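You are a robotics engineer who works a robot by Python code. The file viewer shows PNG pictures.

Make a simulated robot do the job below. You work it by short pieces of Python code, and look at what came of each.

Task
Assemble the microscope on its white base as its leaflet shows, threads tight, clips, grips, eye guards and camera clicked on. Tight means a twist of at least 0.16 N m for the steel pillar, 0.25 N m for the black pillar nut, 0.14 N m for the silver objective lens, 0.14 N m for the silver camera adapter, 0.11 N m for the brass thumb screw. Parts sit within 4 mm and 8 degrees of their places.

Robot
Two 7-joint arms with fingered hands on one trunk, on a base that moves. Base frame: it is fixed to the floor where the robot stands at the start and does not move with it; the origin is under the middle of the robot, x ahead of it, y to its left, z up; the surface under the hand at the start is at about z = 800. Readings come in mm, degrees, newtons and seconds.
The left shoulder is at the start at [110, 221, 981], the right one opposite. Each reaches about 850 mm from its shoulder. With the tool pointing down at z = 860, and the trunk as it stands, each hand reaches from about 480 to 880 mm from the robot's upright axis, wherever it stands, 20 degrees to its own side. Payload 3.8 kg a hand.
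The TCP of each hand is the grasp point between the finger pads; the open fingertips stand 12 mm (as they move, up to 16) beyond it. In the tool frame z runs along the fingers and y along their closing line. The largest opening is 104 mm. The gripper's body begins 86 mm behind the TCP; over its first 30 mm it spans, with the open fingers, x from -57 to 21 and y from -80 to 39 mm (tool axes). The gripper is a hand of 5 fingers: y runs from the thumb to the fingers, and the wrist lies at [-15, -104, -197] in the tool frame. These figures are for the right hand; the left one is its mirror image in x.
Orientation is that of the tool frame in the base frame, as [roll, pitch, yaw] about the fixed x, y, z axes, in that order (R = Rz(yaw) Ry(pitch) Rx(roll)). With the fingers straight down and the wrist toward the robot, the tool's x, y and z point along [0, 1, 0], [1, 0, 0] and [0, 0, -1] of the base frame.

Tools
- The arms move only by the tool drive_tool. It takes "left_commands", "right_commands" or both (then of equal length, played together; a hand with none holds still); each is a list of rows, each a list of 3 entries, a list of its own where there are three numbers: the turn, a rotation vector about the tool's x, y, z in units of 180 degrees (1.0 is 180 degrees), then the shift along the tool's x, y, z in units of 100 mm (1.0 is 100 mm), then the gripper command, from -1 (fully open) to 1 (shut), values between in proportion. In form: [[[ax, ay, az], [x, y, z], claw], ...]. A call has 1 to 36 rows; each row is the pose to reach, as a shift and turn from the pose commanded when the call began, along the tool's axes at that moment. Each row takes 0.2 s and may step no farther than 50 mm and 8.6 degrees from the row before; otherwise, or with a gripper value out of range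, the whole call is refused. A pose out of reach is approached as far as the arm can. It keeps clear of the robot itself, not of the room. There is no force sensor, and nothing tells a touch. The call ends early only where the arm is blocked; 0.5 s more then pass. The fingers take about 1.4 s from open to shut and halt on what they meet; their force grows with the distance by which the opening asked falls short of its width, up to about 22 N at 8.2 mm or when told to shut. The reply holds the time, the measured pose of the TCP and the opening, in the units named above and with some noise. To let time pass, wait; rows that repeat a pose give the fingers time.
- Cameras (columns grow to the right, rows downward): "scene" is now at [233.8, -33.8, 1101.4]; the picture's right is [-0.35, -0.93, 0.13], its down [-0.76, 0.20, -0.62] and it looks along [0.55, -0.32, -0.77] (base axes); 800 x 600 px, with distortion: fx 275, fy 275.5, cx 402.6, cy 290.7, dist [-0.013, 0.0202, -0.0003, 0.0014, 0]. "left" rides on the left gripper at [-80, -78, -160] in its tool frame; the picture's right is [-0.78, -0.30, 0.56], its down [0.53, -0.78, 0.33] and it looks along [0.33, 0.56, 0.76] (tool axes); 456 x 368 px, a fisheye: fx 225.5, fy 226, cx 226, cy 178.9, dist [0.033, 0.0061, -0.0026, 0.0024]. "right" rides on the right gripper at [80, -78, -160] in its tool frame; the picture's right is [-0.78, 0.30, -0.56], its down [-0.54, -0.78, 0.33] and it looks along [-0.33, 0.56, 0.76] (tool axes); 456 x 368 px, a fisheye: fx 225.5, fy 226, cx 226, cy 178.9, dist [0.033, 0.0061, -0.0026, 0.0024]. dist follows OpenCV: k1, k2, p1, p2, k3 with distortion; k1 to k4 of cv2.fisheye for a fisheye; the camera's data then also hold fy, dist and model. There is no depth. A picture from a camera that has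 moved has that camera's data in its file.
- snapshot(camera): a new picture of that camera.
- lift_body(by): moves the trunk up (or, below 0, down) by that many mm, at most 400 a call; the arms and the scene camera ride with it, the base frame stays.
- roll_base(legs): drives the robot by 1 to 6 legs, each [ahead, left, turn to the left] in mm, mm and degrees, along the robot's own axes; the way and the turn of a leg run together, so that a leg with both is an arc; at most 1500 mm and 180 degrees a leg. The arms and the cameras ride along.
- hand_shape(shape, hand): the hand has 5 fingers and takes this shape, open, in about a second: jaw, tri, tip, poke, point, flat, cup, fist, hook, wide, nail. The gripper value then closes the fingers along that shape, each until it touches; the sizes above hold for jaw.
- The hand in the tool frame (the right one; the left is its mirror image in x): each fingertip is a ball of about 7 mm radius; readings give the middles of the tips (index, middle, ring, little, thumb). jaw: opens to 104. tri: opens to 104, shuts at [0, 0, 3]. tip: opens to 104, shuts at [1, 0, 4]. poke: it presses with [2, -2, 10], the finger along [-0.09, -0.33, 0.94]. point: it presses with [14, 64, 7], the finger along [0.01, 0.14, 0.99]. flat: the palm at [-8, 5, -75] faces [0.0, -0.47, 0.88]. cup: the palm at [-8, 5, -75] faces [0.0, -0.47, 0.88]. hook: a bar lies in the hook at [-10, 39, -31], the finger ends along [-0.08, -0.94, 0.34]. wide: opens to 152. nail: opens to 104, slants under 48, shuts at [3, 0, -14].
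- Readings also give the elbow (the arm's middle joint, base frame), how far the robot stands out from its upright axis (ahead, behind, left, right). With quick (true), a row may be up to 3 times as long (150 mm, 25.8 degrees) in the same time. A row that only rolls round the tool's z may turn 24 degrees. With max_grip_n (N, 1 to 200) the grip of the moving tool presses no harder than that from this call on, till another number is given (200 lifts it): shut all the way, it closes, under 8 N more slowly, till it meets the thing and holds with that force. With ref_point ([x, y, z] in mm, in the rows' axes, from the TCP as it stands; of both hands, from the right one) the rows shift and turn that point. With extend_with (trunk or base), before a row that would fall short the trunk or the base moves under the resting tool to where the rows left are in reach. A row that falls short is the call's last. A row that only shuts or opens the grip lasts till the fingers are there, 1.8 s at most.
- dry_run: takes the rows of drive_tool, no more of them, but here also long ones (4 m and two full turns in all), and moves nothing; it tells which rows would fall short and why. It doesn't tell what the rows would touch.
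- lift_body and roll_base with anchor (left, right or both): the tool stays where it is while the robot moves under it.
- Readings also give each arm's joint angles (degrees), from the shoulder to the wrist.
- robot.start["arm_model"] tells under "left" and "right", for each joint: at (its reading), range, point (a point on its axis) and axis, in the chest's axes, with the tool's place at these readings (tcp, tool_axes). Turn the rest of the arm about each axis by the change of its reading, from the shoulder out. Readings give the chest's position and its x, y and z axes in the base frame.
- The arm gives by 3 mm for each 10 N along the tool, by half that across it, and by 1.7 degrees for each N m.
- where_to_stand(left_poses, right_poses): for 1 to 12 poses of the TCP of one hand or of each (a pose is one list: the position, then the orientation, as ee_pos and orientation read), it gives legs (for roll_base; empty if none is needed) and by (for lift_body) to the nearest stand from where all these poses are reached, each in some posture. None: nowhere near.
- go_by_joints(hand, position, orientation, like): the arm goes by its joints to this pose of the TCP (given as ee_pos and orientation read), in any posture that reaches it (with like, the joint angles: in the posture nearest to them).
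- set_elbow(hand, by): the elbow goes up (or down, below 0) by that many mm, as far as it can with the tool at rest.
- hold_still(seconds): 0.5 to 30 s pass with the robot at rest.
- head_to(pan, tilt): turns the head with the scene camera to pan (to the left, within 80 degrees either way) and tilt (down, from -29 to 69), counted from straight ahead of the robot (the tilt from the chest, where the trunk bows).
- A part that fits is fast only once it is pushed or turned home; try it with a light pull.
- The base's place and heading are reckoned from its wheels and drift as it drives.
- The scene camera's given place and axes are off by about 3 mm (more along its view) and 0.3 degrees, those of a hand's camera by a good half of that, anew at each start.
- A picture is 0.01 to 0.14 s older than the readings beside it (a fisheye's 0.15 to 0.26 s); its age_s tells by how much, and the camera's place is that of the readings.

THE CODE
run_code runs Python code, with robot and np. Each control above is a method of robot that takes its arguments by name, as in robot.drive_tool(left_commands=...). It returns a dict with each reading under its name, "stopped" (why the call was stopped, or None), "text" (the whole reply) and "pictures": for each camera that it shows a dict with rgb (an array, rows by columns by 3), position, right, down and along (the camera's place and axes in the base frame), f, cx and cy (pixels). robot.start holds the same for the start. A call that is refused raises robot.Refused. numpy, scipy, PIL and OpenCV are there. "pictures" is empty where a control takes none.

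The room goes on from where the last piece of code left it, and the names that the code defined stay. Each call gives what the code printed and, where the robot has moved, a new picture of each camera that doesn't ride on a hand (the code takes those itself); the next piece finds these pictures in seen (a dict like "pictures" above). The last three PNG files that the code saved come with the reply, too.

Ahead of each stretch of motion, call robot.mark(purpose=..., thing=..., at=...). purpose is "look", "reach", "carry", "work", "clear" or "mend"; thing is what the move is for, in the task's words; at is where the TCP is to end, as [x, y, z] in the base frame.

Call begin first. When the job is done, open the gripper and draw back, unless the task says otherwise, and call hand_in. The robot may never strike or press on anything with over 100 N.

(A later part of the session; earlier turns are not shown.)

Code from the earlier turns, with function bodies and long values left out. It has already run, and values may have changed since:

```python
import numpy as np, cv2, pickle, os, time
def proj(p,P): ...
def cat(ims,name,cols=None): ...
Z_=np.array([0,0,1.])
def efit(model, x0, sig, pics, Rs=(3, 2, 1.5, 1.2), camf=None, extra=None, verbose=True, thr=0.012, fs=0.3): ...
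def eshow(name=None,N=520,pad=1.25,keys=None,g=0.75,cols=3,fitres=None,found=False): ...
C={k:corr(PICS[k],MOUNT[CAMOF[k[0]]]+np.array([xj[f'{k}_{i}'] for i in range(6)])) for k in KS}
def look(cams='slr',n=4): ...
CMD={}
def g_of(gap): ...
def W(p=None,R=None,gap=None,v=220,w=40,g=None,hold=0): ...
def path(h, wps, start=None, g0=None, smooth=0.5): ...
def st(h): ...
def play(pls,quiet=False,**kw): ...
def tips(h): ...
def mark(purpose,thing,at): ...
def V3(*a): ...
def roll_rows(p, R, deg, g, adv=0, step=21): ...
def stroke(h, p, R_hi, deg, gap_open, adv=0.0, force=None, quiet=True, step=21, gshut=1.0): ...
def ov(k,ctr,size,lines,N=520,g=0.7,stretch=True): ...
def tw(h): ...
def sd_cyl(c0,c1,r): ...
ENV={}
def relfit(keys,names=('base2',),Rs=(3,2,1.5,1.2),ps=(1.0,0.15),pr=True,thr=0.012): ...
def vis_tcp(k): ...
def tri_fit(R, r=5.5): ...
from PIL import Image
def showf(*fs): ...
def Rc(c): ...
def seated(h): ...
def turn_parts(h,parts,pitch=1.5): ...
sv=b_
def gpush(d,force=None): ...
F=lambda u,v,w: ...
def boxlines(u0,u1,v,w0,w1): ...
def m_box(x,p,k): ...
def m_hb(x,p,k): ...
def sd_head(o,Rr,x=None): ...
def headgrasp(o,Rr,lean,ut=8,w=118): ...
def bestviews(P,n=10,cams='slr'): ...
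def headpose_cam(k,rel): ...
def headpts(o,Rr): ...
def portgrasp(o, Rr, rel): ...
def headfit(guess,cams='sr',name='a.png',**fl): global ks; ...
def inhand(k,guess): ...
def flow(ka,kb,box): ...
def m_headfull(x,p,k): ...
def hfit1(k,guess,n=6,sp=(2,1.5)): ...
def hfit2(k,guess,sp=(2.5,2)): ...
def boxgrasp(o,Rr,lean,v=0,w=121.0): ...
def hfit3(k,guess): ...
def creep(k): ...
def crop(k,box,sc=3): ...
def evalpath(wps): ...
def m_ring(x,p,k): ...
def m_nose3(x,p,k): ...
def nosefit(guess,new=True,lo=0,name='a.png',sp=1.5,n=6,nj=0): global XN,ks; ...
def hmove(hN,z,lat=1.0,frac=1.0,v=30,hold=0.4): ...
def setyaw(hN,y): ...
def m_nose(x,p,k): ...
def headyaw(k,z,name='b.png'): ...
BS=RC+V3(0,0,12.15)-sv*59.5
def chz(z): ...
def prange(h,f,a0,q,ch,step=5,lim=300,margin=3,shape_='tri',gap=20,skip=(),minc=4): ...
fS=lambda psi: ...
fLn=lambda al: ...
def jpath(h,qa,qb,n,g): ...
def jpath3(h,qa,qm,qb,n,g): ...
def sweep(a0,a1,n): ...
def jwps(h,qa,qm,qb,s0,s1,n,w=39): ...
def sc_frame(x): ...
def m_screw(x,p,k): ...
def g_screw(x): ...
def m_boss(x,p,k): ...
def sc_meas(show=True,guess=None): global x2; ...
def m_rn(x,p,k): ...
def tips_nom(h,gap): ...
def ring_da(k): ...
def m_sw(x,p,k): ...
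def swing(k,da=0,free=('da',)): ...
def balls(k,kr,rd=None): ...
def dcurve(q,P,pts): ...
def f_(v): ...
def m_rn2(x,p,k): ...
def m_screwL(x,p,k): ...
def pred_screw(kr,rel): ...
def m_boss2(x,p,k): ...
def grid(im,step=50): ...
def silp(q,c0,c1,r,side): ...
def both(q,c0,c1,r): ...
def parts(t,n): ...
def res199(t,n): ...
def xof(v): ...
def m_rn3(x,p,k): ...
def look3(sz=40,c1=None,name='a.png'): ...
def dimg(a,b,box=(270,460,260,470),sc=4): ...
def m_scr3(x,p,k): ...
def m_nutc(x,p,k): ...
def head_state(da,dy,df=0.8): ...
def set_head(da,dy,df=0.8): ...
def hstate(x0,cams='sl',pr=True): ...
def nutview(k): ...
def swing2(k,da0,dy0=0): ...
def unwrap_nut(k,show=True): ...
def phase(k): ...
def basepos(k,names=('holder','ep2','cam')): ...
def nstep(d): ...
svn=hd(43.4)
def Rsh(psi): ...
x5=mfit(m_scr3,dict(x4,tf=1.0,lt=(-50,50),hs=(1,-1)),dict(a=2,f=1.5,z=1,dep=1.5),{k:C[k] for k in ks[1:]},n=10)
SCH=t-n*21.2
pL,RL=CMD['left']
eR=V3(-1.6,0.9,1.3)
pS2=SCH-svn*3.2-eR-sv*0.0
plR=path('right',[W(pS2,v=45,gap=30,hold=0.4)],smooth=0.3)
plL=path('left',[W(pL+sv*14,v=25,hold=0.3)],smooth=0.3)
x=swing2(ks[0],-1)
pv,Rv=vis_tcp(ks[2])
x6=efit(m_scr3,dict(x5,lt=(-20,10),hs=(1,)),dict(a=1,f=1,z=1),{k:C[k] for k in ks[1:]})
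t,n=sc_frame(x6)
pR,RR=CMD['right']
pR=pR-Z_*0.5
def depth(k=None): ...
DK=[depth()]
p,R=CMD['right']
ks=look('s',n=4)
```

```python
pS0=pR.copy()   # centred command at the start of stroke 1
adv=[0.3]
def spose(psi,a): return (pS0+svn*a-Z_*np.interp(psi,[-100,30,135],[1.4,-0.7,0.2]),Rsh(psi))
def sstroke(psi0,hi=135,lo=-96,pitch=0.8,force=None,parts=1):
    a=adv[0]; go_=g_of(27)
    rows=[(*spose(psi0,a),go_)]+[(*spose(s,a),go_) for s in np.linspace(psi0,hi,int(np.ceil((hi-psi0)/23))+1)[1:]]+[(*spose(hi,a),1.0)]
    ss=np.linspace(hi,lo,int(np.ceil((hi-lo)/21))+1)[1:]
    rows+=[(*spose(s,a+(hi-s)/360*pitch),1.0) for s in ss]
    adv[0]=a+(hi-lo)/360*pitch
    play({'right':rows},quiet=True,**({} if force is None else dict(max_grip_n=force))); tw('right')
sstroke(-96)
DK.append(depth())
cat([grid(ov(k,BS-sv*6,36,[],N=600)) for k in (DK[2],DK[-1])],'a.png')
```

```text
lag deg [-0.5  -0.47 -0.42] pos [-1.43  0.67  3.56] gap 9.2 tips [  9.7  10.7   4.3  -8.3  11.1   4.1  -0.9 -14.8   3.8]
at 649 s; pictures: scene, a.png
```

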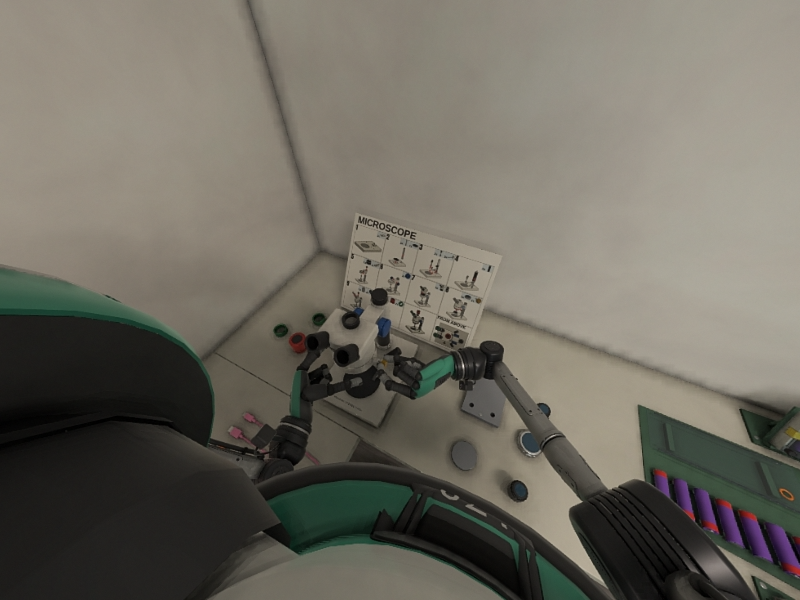

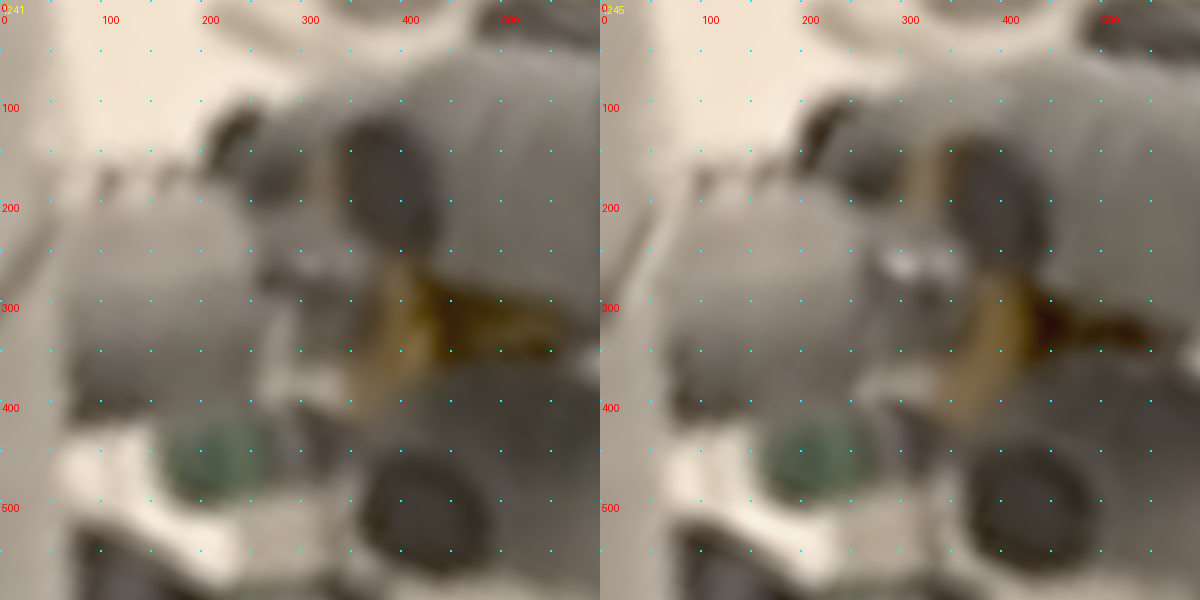

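```python
def spose(psi,a): return (pS0+svn*a+Z_*1.3,Rsh(psi))
sstroke(-96,pitch=1.0)
DK.append(depth())
cat([grid(ov(k,BS-sv*6,36,[],N=600)) for k in (DK[2],DK[-2],DK[-1])],'a.png'); print(seated('right'))
```

```text
lag deg [-0.2  -0.29 -0.29] pos [-1.37 -0.21  2.  ] gap 11.6 tips [  8.5  12.5   3.3  -9.4  11.    3.2  -0.8 -15.1   3.2]
False
at 656 s; pictures: scene, a.png
```

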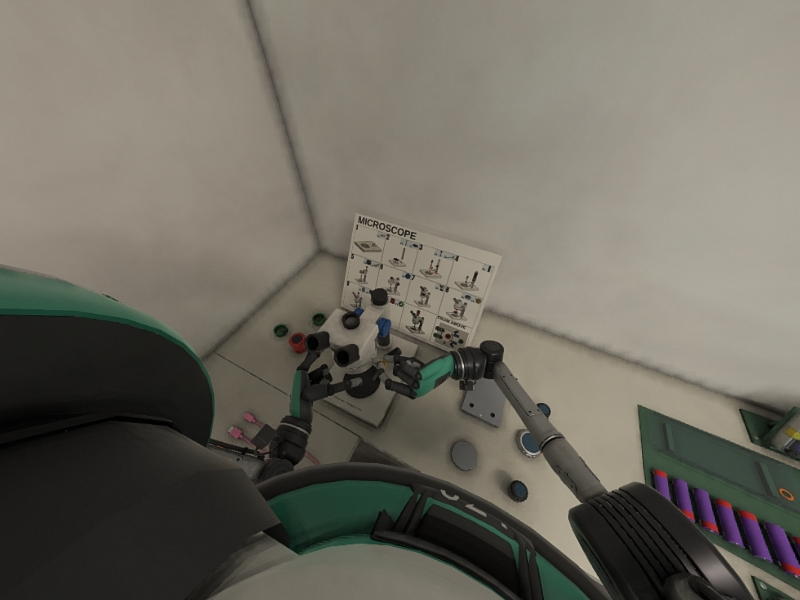

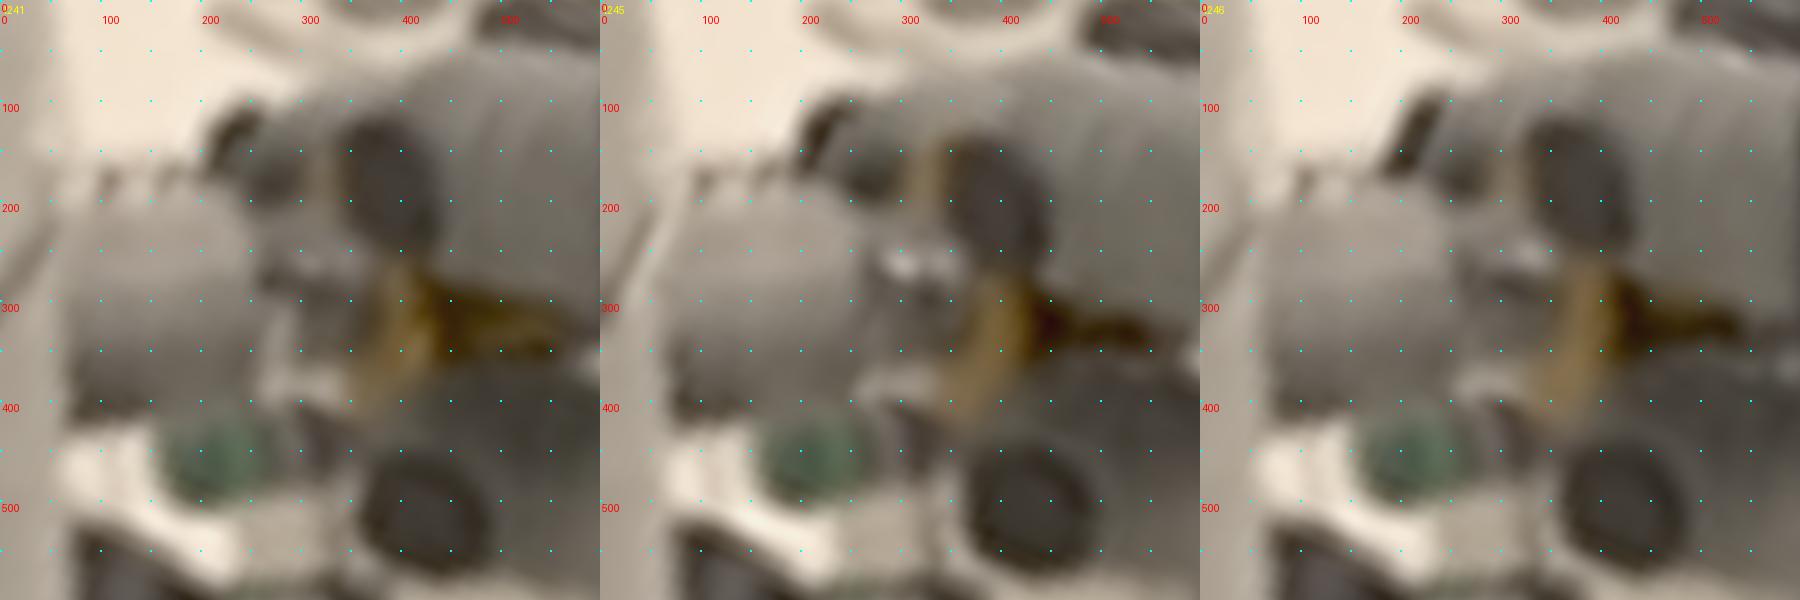

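```python
PSI=[-96]
def sturn(to,pitch=0.8,step=21):
    hi=PSI[0]; a=adv[0]; ss=np.linspace(hi,to,int(np.ceil((hi-to)/step))+1)[1:]
    play({'right':[(*spose(s,a+(hi-s)/360*pitch),1.0) for s in ss]},quiet=True); adv[0]=a+(hi-to)/360*pitch; PSI[0]=to
    print('psi',to,end=''); tw('right')
def felt():
    t=tips('right'); return t[4][0]<-1.9 or (t[0][0]+t[1][0])/2>1.6
done=False
for i in range(2):
    sstroke(PSI[0],lo=20,pitch=0.8); PSI[0]=20
    if felt(): done=True; break
    sturn(-96)
    if felt(): done=True; break
print(done,PSI,adv)
DK.append(depth())
cat([grid(ov(k,BS-sv*6,36,[],N=600)) for k in (DK[2],DK[-2],DK[-1])],'a.png')
```

```text
lag deg [-0.7  -0.57 -0.56] pos [-0.94  1.53  0.69] gap 13.6 tips [  9.4  11.3   4.6  -8.8  13.3   2.6   1.3 -15.2   1.4]
psi -96   lag deg [-0.2  -0.17 -0.09] pos [-1.26  0.33  0.19] gap 12.7 tips [  9.4  11.3   4.6  -8.2  12.    4.5  -0.4 -16.2   2.8]
   lag deg [ 0.   -0.15 -0.02] pos [-2.47  0.5  -0.44] gap 10.3 tips [  9.1  11.6   5.   -9.1  11.6   4.5  -0.4 -16.2   2.8]
psi -96   lag deg [-0.1  -0.01 -0.01] pos [-2.13  0.05  1.34] gap 10.4 tips [  9.7   9.9   4.   -9.1  11.6   4.5   2.4 -14.9   3.6]
False [-96] [2.481666666666667]
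at 672 s; pictures: scene, a.png
```

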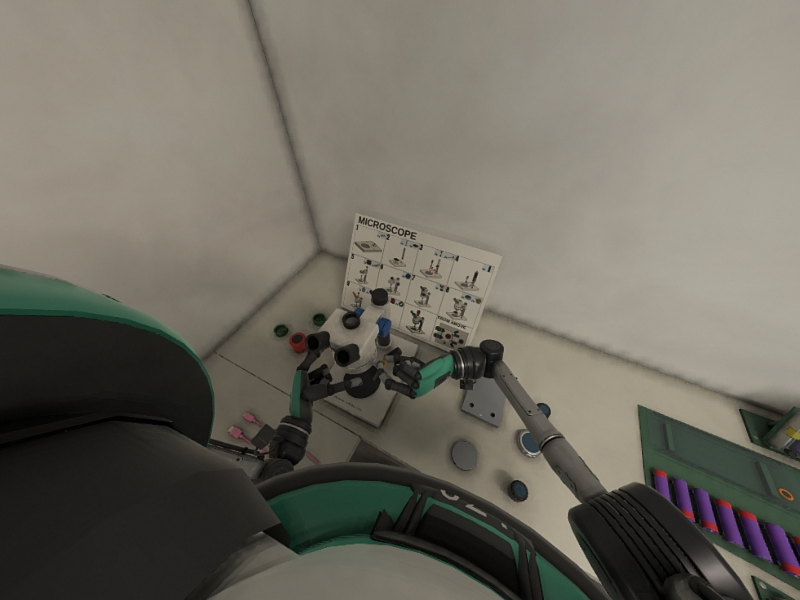

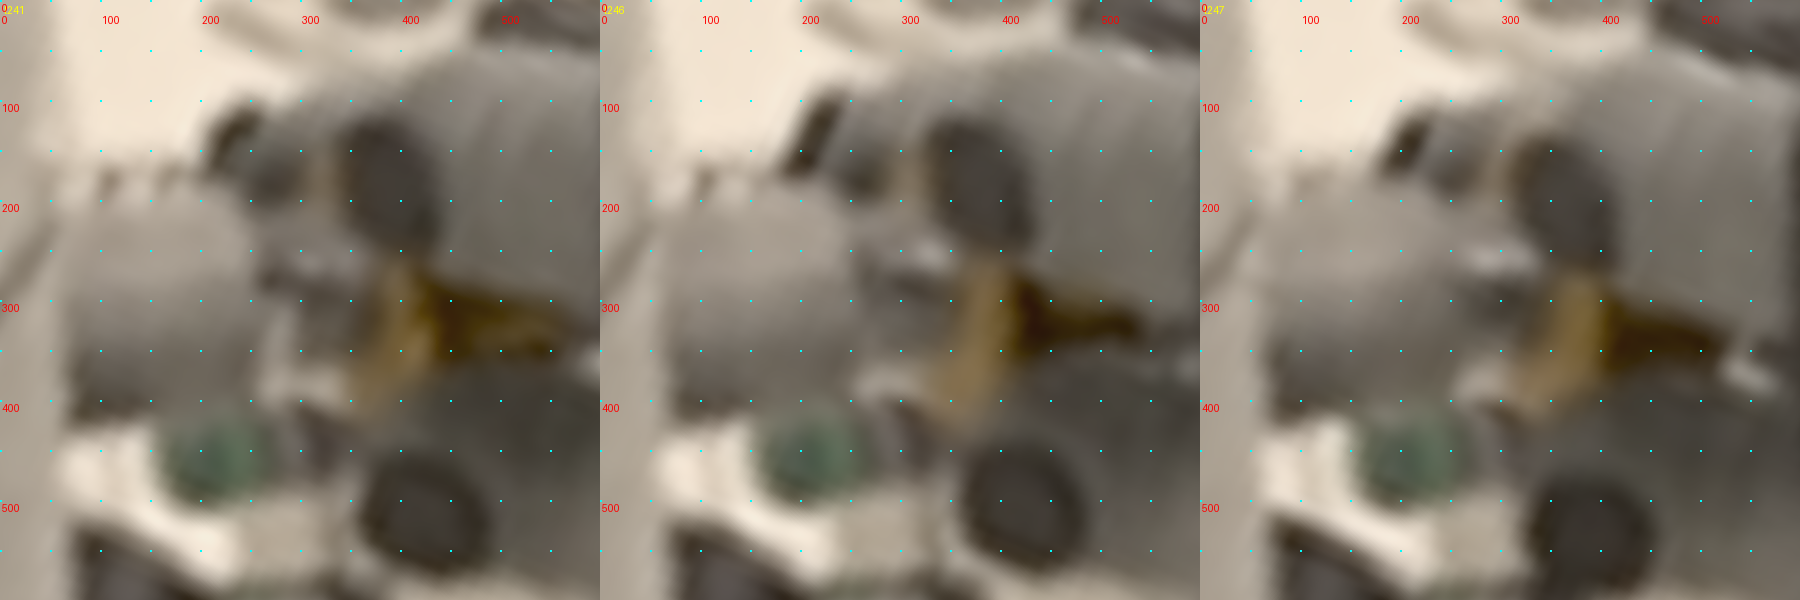

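```python
a=adv[0]; go_=g_of(27)
rows=[(*spose(-96,a),go_)]+[(*spose(s,a),go_) for s in np.linspace(-96,112,11)[1:]]+[(*spose(112,a),go_)]*2
play({'right':rows},quiet=True); tw('right')
ks=look('slr',n=6); relfit(ks[1:],names=('base2','sleeve','lampL','lampR'),pr=False); print({k:round(float(v),2) for k,v in swing2(ks[0],-1).items()})
x6=efit(m_scr3,dict(x5,a=7.5,dep=9.5,lt=(-20,10),hs=(1,)),dict(a=1,f=1,z=1,dep=1.5),{k:C[k] for k in ks[1:]})
pv,Rv=vis_tcp(ks[2]); t,n=sc_frame(x6); print('head in tool',Rv.T@(t-n*21.2-pv))
cat([grid(ov(ks[1],BS-sv*6,36,[],N=600)),ov(ks[2],SCH,36,[],N=600)],'a.png')
```

```text
lag deg [-0.   -0.05 -0.06] pos [-0.31  1.2   1.11] gap 27.0 tips [  8.2  20.9   3.2  -7.6  21.    4.2   0.4 -21.7   3.2]
{'da': -0.93, 'df': 0.68, 'dy': 0.54}
a=7.94±0.10 f=-1.48±0.10 z=-0.12±0.09 dep=9.95±0.19
   {'l248': (37, 40, 0.3), 'r248': (30, 30, 0.25)}
head in tool [ 0.33 -2.07  1.04]
at 677 s; pictures: scene, a.png
```

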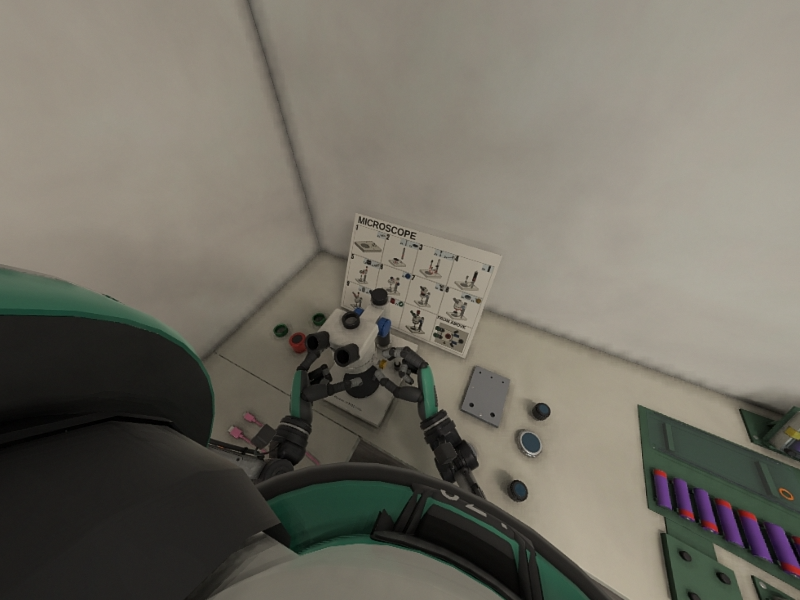

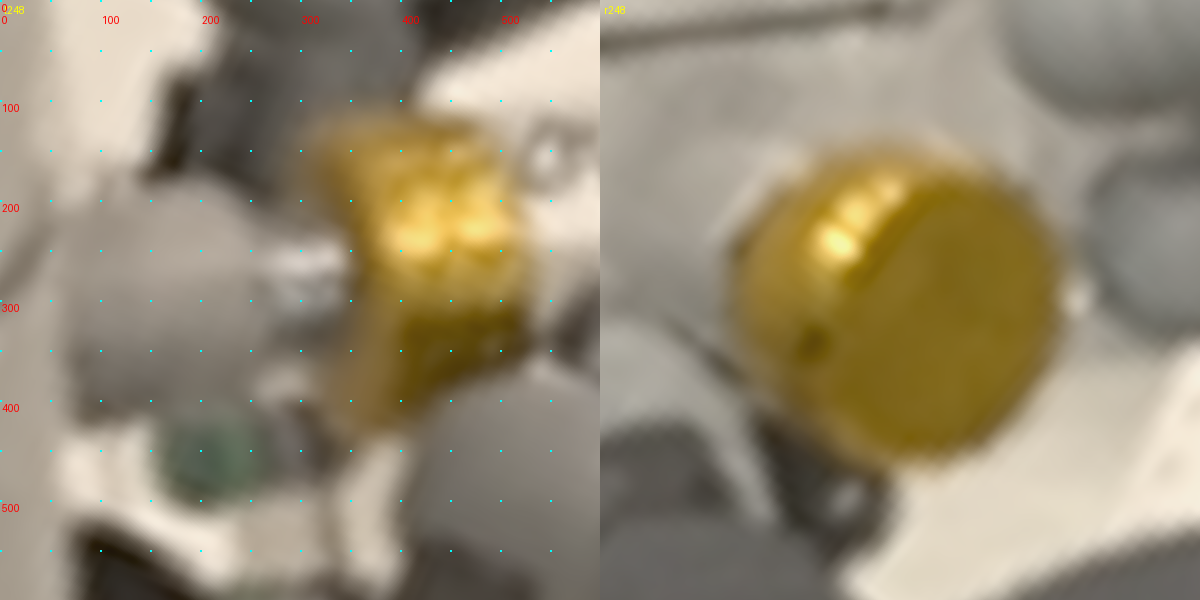

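```python
p,R=CMD['right']; p=p+R@V3(0.2,-2.0,-1.8)
play({'right':[(p,R,g_of(24)),(p,R,g_of(24)),(p,R,1.0)]},quiet=True,max_grip_n=200); tw('right')
SK=[look('r',n=4)[0]]
def fstep(d):
    p,R=CMD['right']; rows=roll_rows(p,R,d,1.0,0,step=6); play({'right':rows+rows[-1:]},quiet=True); tw('right'); SK.append(look('r',n=4)[0])
fstep(12); fstep(12)
def rawc(k): return Image.fromarray(np.clip(C[k]['rgb'],0,255).astype(np.uint8)).crop((195,190,255,250)).resize((420,420),Image.BICUBIC)
cat([rawc(k) for k in SK],'a.png')
```

```text
lag deg [-0.1  -0.06 -0.07] pos [0.25 0.78 0.74] gap 14.2 tips [  8.7  11.7   4.6  -9.5  12.    3.6   1.2 -13.6   3. ]
   lag deg [-0.2  -0.25 -0.21] pos [-0.37  1.28  1.01] gap 11.8 tips [  8.7  11.7   4.6  -9.5  12.    3.6  -2.2 -13.4   2.1]
   lag deg [ 0.   -0.02  0.01] pos [-0.35  0.87  1.13] gap 11.8 tips [  8.7  11.7   4.6  -9.1  13.1   5.2  -2.2 -13.4   2.1]
at 680 s; pictures: scene, a.png
```

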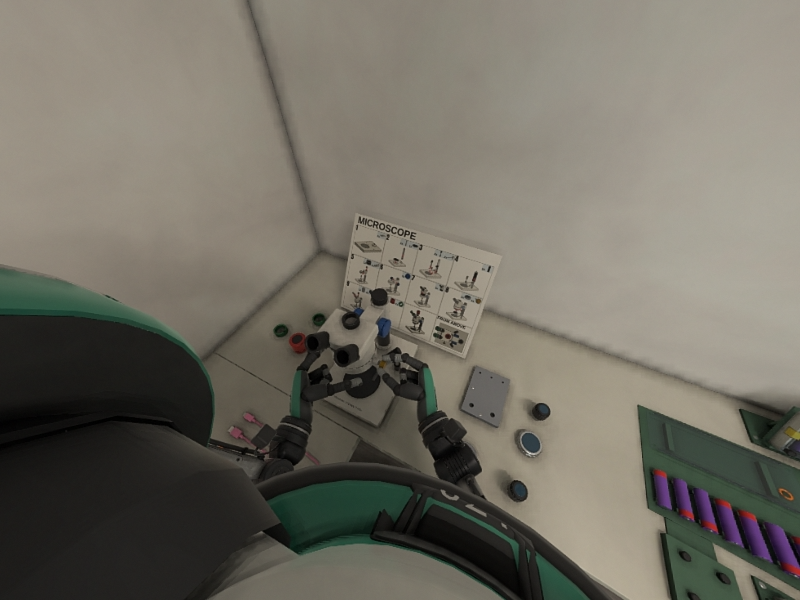

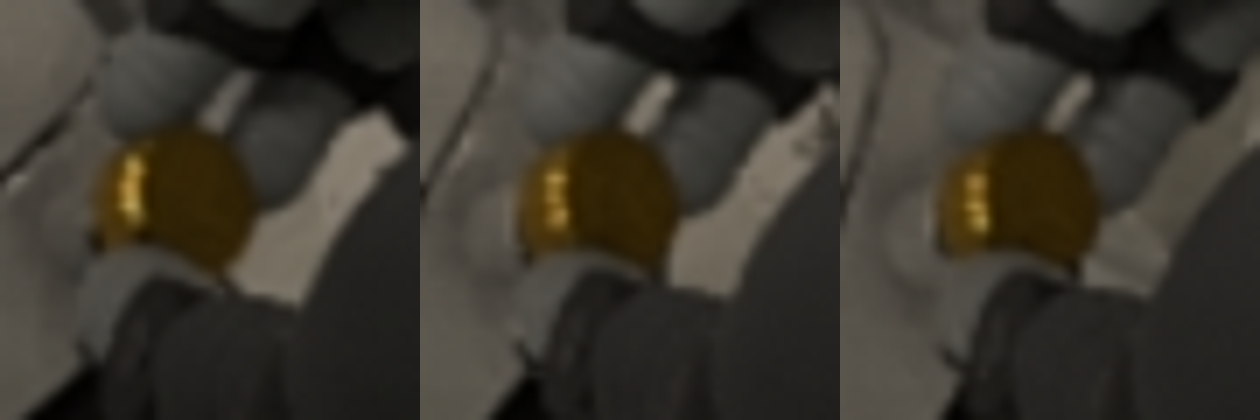

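```python
import time
for f in [fstep, tw, tips, st, roll_rows, stroke, rawc, Rsh]:
    try:
        showf(f)
    except Exception as e:
        print('ERR', f, e)
```

```text
fstep (d) :: p=CMD['right']#0; R=#1; rows=roll_rows(p,R,d,1.0,0,step=6); play({'right',(rows+rows[-1:])},quiet=True); tw('right'); SK.append(look('r',n=4)[0]); return None 

tw (h) :: z=CMD[h][1][(:,2)]; e=err2(h); t=tips(h); @140; q=next(e); app (-q[1]@z); >140; @166; e; @228; q=next(e); app q[0]; >228; @246; e; print('   lag deg',np.array([]),'pos',np.mean([],0),'gap',last[(h+'_finger_gap')],'tips',t[[]+(0, 1, 4)].ravel()); @384; q=next(e); app (-q[1]@z); >384; @410; e; return np.mean([]) 

tips (h) :: return np.array(last[(h+'_fingertips')],float) 

st (h) :: p=meas(h)#0; R=#1; e=err(h); print(h[0],'t',last['t'],'p',p,'z',R[(:,2)].round(3).tolist(),('yaw %.1f'%yaw_of(R)),'err',e[0],e[1],'gap',last[(h+'_finger_gap')],'q',np.round(last[(h+'_joint angles')]).astype(int).tolist(),'elb',np.round(last[(h+'_elbow')]).astype(int).tolist()); return None 

roll_rows (p, R, deg, g, adv=0, step=21) :: z=R[(:,2)]; @52; f=next(ramp(deg,step)); app ((p+((z*adv)*f)),(rot(z,(deg*f))@R),g); >52; @116; ramp(deg,step); return [] 

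stroke (h, p, R_hi, deg, gap_open, adv=0.0, force=None, quiet=True, step=21, gshut=1.0) :: p0=CMD[h]#0; R0=#1; go_=g_of(gap_open); back=-(np.degrees(np.arctan2((R0.T@R_hi)[(0, 1)],(R0.T@R_hi)[(0, 0)]))%360); if_false(back<-300)>222; back=(back+=360); @222; if_false(abs((GRIP[h]-go_))>0.001)>282; >284; @282; @284; rows=[]; if_false(abs(back)>0.01)>448; @356; f=next(ramp(back,(step+2))); app ((p0+((p-p0)*f)),(rot(R0[(:,2)],(back*f))@R0),go_); >356; @434; ramp(back,(step+2)); rows=(rows+=[]); @448; rows=(rows+=([(p,R_hi,gshut)]+roll_rows(p,R_hi,deg,gshut,adv,step))); if_not_none(force)>526; return play(*({h,rows}),{'quiet',quiet}+{}); @526; return ?(*?,[(p0,R0,go_)]+dict(max_grip_n=force)) 

rawc (k) :: return Image.fromarray(np.clip(C[k]['rgb'],0,255).astype(np.uint8)).crop((195, 190, 255, 250)).resize((420, 420),Image.BICUBIC) 

Rsh (psi) :: return Ryz(-((np.cos(np.radians(psi))*Z_)+(np.sin(np.radians(psi))*fvn)),svn)
at 680 s; pictures: none, as the robot has not moved
```

```python
robot.mark(purpose='work', thing='brass thumb screw', at=[float(x) for x in CMD['right'][0]])
n0=len(SK)
fstep(18); fstep(18)
ims=[rawc(k) for k in SK[-4:]]
Wd=Image.new('RGB',(420*4,420))
for i,im in enumerate(ims): Wd.paste(im,(420*i,0))
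Wd.save('/tmp/a.png')
st('right')
```

```text
lag deg [0.1  0.11 0.13] pos [-0.28  1.68  1.09] gap 11.0 tips [  9.5  10.9   4.3  -9.6  11.3   2.9  -2.6 -13.4   2.5]
   lag deg [0.2  0.21 0.27] pos [-0.62  0.43 -0.04] gap 10.4 tips [  7.3  12.7   4.3  -7.9  11.2   2.8  -2.9 -14.    2. ]
r t 683.4 p [602.54  65.34 962.79] z [0.727, 0.687, 0.001] yaw -46.6 err [-0.72  0.66 -0.94] [-0.1  -0.18 -0.02] gap 10.4 q [-1, 18, -56, 98, 8, -14, 123] elb [81, -68, 1089]
at 683 s; pictures: scene, a.png
```

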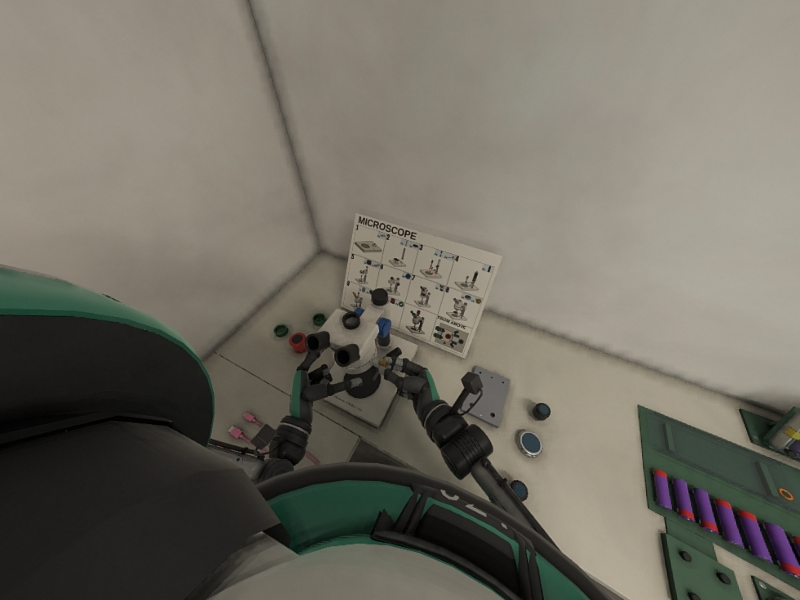

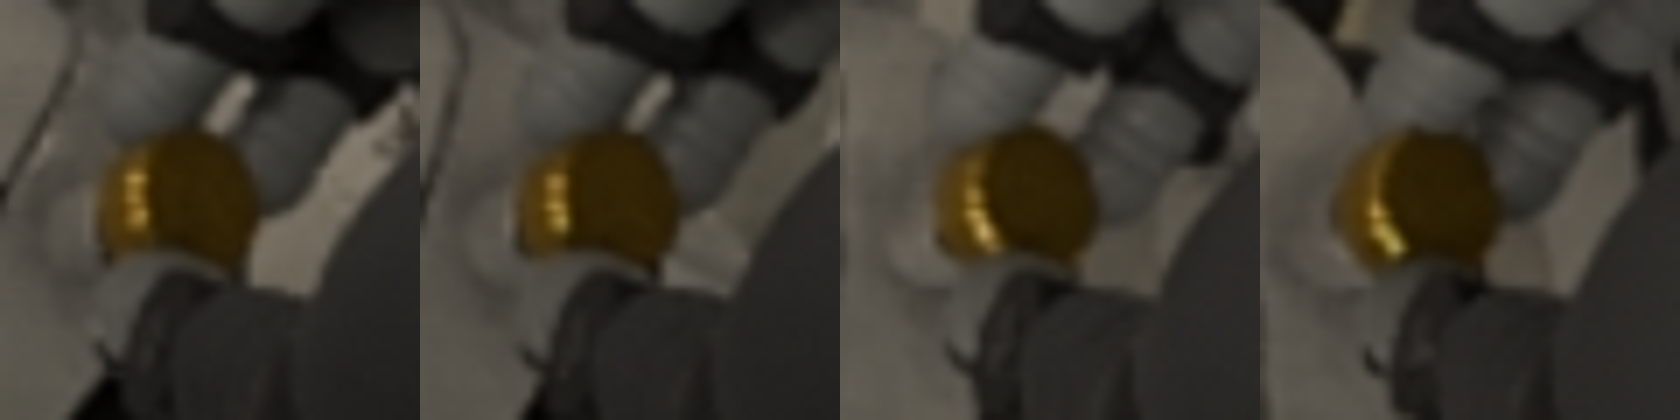

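```python
fstep(15); fstep(15)
ims=[rawc(k) for k in SK[-4:]]
Wd=Image.new('RGB',(420*4,420))
for i,im in enumerate(ims): Wd.paste(im,(420*i,0))
Wd.save('/tmp/a.png')
st('right')
```

```text
lag deg [0.4  0.37 0.36] pos [-0.16  0.39  0.85] gap 10.8 tips [  8.6  12.2   4.2  -7.8  11.9   3.1  -1.7 -13.5   2.2]
   lag deg [-0.1  -0.19 -0.15] pos [-3.42  2.76 -0.02] gap 9.9 tips [  7.4  14.    4.6  -9.7   3.3   0.4   0.  -12.9   2.4]
r t 685.8 p [600.62  68.03 963.59] z [0.728, 0.685, -0.002] yaw -47.0 err [-2.64  3.35 -0.14] [ 0.01  0.14 -0.13] gap 9.9 q [11, 22, -61, 101, 35, -33, 134] elb [108, -116, 1101]
at 686 s; pictures: scene, a.png
```

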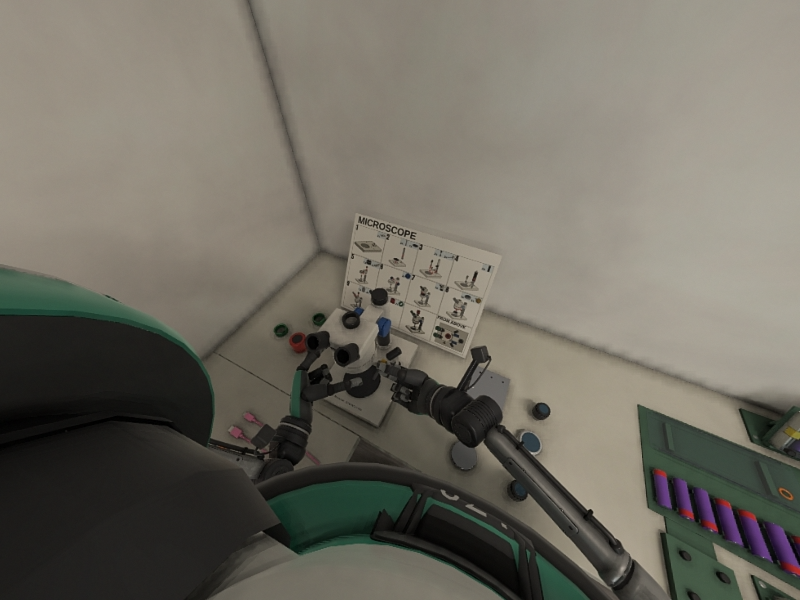

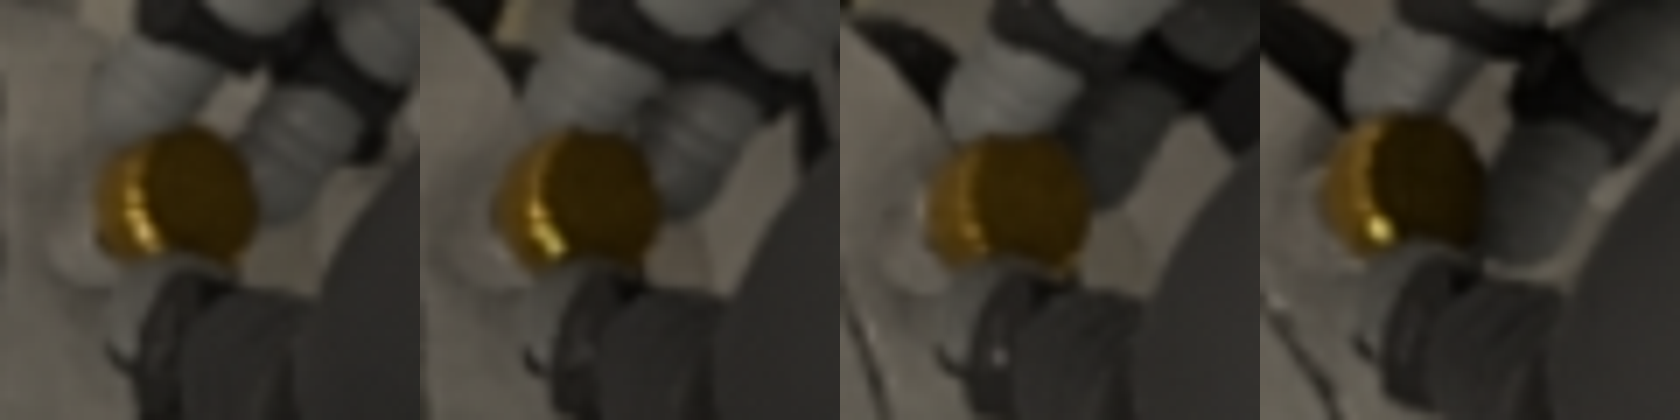

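```python
p,R=CMD['right']
play({'right':[(p,R,g_of(27))]},quiet=True)
tw('right')
ks=look('lrs',n=4)
print(ks)
showf(swing2)
showf(tri_fit)
showf(turn_parts)
showf(seated)
```

```text
lag deg [-0.3  -0.27 -0.22] pos [-1.14  0.51  0.33] gap 28.0 tips [  8.   20.8   4.2  -8.7  21.2   3.7  -0.5 -21.9   3.1]
['l256', 'r256', 's256']
swing2 (k, da0, dy0=0) :: relfit([k],names=('base2', 'holder', 'ep2', 'cam'),pr=False); x=None; x=dict(da=da0,df=1,dy=dy0); @74; it=next(range(2)); x=efit(m_sw,x,dict(da=3,df=3,dy=3),{k,C[k]},verbose=False); >74; @154; range(2); return x 

tri_fit (R, r=5.5) :: f={g=v#0; ox=#1; oy=#2; hy=((g/2)+7); B=((np.array([(8.7,hy,4.2),(-8.7,hy,4),(0,(-hy-1),3)])@R.T)+V3(ox,oy,0)); return (np.hypot(B[(:,0)],B[(:,1)])-(r+7))}; g=least_squares(f,[(2*r),0,0]).x#0; ox=#1; oy=#2; hy=((g/2)+7); B=(np.array([(8.7,hy,4.2),(-8.7,hy,4),(0,(-hy-1),3)])@R.T); return (g,V3(ox,oy,-B[(:,2)].mean()),(B[(:,2)]-B[(:,2)].mean())) 

turn_parts (h, parts, pitch=1.5) :: @6; d=next(parts); p=CMD[h]#0; R=#1; play({h,roll_rows(p,R,d,1.0,((d/360)*pitch))},quiet=True); print(('yaw %.0f'%yaw_of(CMD[h][1])),end=''); tw(h); if_true(seated(h))>216; >6; @216; parts; return True; @220; return False 

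seated (h) :: t=tips(h); if_true(abs(t[4][0])>2.0)>140; abs(t[4][0])>2.0; @140; return (abs((t[0][0]+t[1][0]))/2)>2.0
at 687 s; pictures: scene
```

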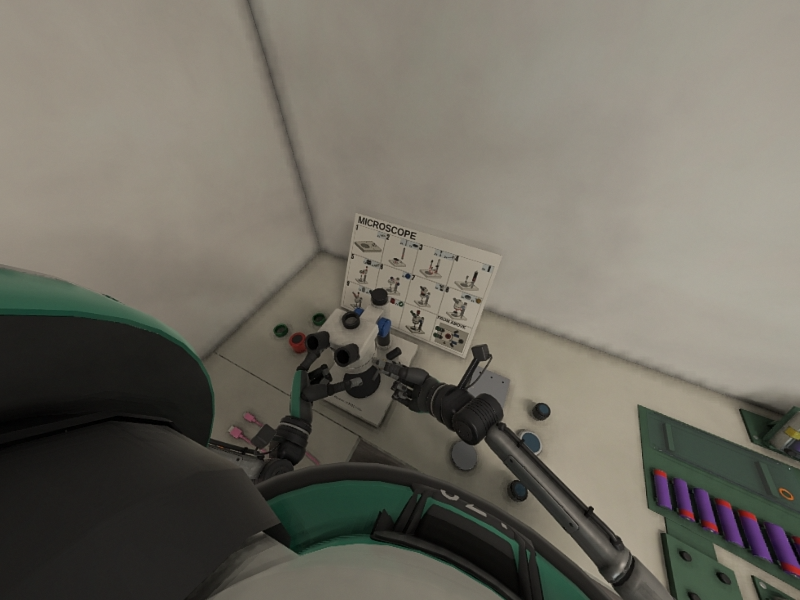

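```python
x=swing2('s256',-0.9,0.5); print(x)
a=Image.fromarray(np.clip(C['l256']['rgb'],0,255).astype(np.uint8)).resize((912,736),Image.BICUBIC)
b=Image.fromarray(np.clip(C['r256']['rgb'],0,255).astype(np.uint8)).resize((912,736),Image.BICUBIC)
Wd=Image.new('RGB',(1824,736)); Wd.paste(a,(0,0)); Wd.paste(b,(912,0)); Wd.save('/tmp/a.png')
print(CMD['right'], SCH)
for f in [proj, look, play, efit, eshow, grid, vis_tcp]:
    showf(f)
```

```text
{'da': np.float64(-1.3655700526556136), 'df': np.float64(0.7023598681837748), 'dy': np.float64(0.15334383113937505)}
(array([603.26,  64.68, 963.73]), array([[ 0.64,  0.26,  0.73],
       [-0.67, -0.27,  0.69],
       [ 0.37, -0.93,  0.  ]])) [604.82  65.91 964.79]
proj (p, P) :: P=np.asarray(P,float); sh=P.shape[:-1]; c=((P.reshape(-1,3)-p['position'])@orth(Rm(p)).T); d=np.array(p['dist'],float); if_false(p['model']=='fisheye')>608; r=np.hypot(c[(:,0)],c[(:,1)]); th=np.arctan2(r,c[(:,2)]); td=(th*((((1+(d[0]*(th**2)))+(d[1]*(th**4)))+(d[2]*(th**6)))+(d[3]*(th**8)))); s=(td/np.maximum(r,1e-09)); x=(c[(:,0)]*s); y=(c[(:,1)]*s); >948; @608; z=np.maximum(c[(:,2)],0.001); a=(c[(:,0)]/z); b=(c[(:,1)]/z); r2=((a*a)+(b*b)); k=(((1+(d[0]*r2))+(d[1]*(r2**2)))+(d[4]*(r2**3))); x=(((a*k)+(((2*d[2])*a)*b))+(d[3]*(r2+((2*a)*a)))); y=(((b*k)+(d[2]*(r2+((2*b)*b))))+(((2*d[3])*a)*b)); @948; return np.stack([((x*p['f'])+p['cx']),((y*p['fy'])+p['cy'])],-1).reshape((sh+(2,))) 

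look (cams='slr', n=4) :: CNT[0]=(CNT[0]+=1); ks=[]; @44; c=next(cams); FORMAT_SIMPLE; FORMAT_SIMPLE; BUILD_STRING; k=CNT[0]; p=snap(CAMOF[c],k,n=n); p['dr']=dict(DR); @198; q=next(last.items())#0; v=#1; if_true(q not in ('pictures', 'text'))>224; >198; @224; MAP_ADD; >198; @232; v; v={}; q=last.items(); p['read']=q; C[k]=wcam(k); ks.append(k); >44; @324; q; return ks; c; q=cams 

play (pls, quiet=False, **kw) :: n={@10; v=next(.0); YIELD_VALUE; len(v); >10; @46; .0; return None; CALL_INTRINSIC_1}(pls.values()()); @110; h=next(pls.items())#0; v=#1; MAP_ADD; >110; @172; (v+([v[-1]]*(n-len(v)))); pls=h; h=pls.items(); v={}; nch=int(np.ceil((n/36))); cuts=np.linspace(0,n,(nch+1)).round().astype(int); @400; i0=next(zip(cuts[:-1],cuts[1:]))#0; i1=#1; @454; h=next(pls.items())#0; v=#1; MAP_ADD; >454; @502; torows(h,v[i0:i1]); args=(h+'_commands'); h=pls.items(); v={}; r=upd(robot.drive_tool(*(),{}+args+kw)); @610; h=next(pls.items())#0; v=#1; CMD[h]=v[(i1-1)][:2]; GRIP[h]=v[(i1-1)][2]; >610; @692; pls.items(); if_true(r['stopped'])>720; >400; @720; @724; h=next(pls); st(h); >724; @756; pls; sync(list(pls)); h; return False; @804; v; if_true(quiet)>862; @826; h=next(pls); st(h); >826; @858; pls; @862; return True; h; v=max; h=v; zip(cuts[:-1],cuts[1:]) 

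efit (model, x0, sig, pics, Rs=(3, 2, 1.5, 1.2), camf=None, extra=None, verbose=True, thr=0.012, fs=0.3) :: @44; k=next(x0); if_true(sig.get(k,0)>0)>96; >44; @96; app k; >44; @104; x0; free=[]; @158; k=next(free); app x0[k]; >158; @178; free; v0=np.array([],float); @250; k=next(free); app sig[k]; >250; @268; free; sg=np.array([],float); mk={return {}+x0+dict(zip(free,v))}; if_true(camf)>338; camf; @338; camf={return pics[k]}; pts={c=camf(x,k); E=model(x,c,k); @84; e=next(E); app e[0]; >84; @102; E; @162; e=next(E); app e[1]; >162; @180; E; return (c,np.vstack([]),np.vstack([]))}; v=v0.copy(); @390; k=next(pics); prep(pics[k]); >390; @428; pics; @436; R=next(Rs); x=mk(v); M={}; @466; k=next(pics); c=pts(x,k)#0; P=#1; T=#2; uv=proj(c,P); t=(proj(c,(P+(0.2*T)))-uv); t=(t/=(np.linalg.norm(t,axis=1,keepdims=True)+1e-12)); nr=np.stack([t[(:,1)],-t[(:,0)]],1); d=find_edges(pics[k],uv,nr,R,thr)#0; w=#1; M[k]=((uv+(d[(:,None)]*nr)),nr,w); >466; @798; pics; rs={x=mk(v); o={}; @28; k=next(pics); c=pts(x,k)#0; P=#1; T=#2; q=M[k]#0; nr=#1; w=#2; o[k]=(((proj(c,P)-q)*nr).sum(1)*w); >28; @150; pics; if_false(per)>172; return o; @172; r=np.concatenate(list(o.values())); f=max(fs,(R/5)); r=(((np.sign(r)*f)*np.sqrt(np.log1p(((r/f)**2))))/0.3); if_false(extra)>516; return np.r_[(r,((v-v0)/sg),extra(x))]; @516; return ?[(?,?,[])]}; s=least_squares(rs,v,x_scale=np.minimum(sg,1),max_nfev=15); v=s.x; >436; @926; Rs; x=mk(v); sd=np.sqrt(np.diag(np.linalg.pinv((s.jac.T@s.jac)))); if_false(verbose)>1634; ' '.join({@12; k=next(.0)#0; e=#1; FORMAT_SIMPLE; FORMAT_WITH_SPEC; FORMAT_WITH_SPEC; BUILD_STRING; YIELD_VALUE; '.2f'; >12; @60; e; return None; CALL_INTRINSIC_1}(zip(free,sd)())); o=rs(v,True); @1300; k=next(o); if_false(M[k][2]>0.any())>1606; >1608; @1606; @1608; MAP_ADD; >1300; @1616; (len(o[k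]),round(float(np.median(np.abs(o[k][M[k][2]>0]))),2),None); {}(o,int(M[k][2]>0.sum())); @1634; STORE_ATTR; return x; (model,x,pics,camf,M); '  '; k=print; print; k=efit 

eshow (name=None, N=520, pad=1.25, keys=None, g=0.75, cols=3, fitres=None, found=False) :: if_true(fitres)>50; fitres; @50; model=efit.last#0; x=#1; pics=#2; camf=#3; M=#4; ims=[]; if_true(keys)>84; keys; @84; @86; k=next(pics); c=camf(x,k); E=model(x,c,k); @170; e=next(E); app e[0]; >170; @190; E; P=np.vstack([]); d=(P-c['position']); d=(d/=np.linalg.norm(d,axis=1,keepdims=True)); ctr=((P.max(0)+P.min(0))/2); a=unit((ctr-c['position'])); fov=max(((2*np.degrees(np.arccos((d@a).min())))*pad),6); @580; e=next(E); app e[0]; >580; @600; E; q=vcam(c,ctr,fov,N,g=g,lines=[]); ImageDraw.Draw(q['im']).text((5, 5),k,fill=(255, 255, 0)); ims.append(q['im']); >86; @738; pics; if_false(name)>818; cat(ims,name,min(cols,len(ims))); @818; return ims 

grid (im, step=50) :: im=im.copy(); d=ImageDraw.Draw(im); @122; x=next(range(0,im.width,step)); @174; y=next(range(0,im.height,step)); d.point([(x,y),((x+1),y),(x,(y+1)),((x+1),(y+1))],fill=(0, 255, 255)); >174; @260; range(0,im.height,step); if_true((x%100)==0)>286; >122; @286; d.text(((x+2),14),str(x),fill=(255, 0, 0)); d.text((2,(x+2)),str(x),fill=(255, 0, 0)); >122; @414; range(0,im.width,step); return im 

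vis_tcp (k) :: h=CAMOF[k[0]]; m=MOUNT[h]; Rc=orth(Rm(C[k])).T; Rn=(Rc@Rot.from_rotvec(np.radians(m[3:])).as_matrix().T); pn=(C[k]['position']-(Rn@m[:3])); R=(Rn@R_CT[h].T); return ((pn-(R@P_CT[h])),R)
at 687 s; pictures: a.png
```

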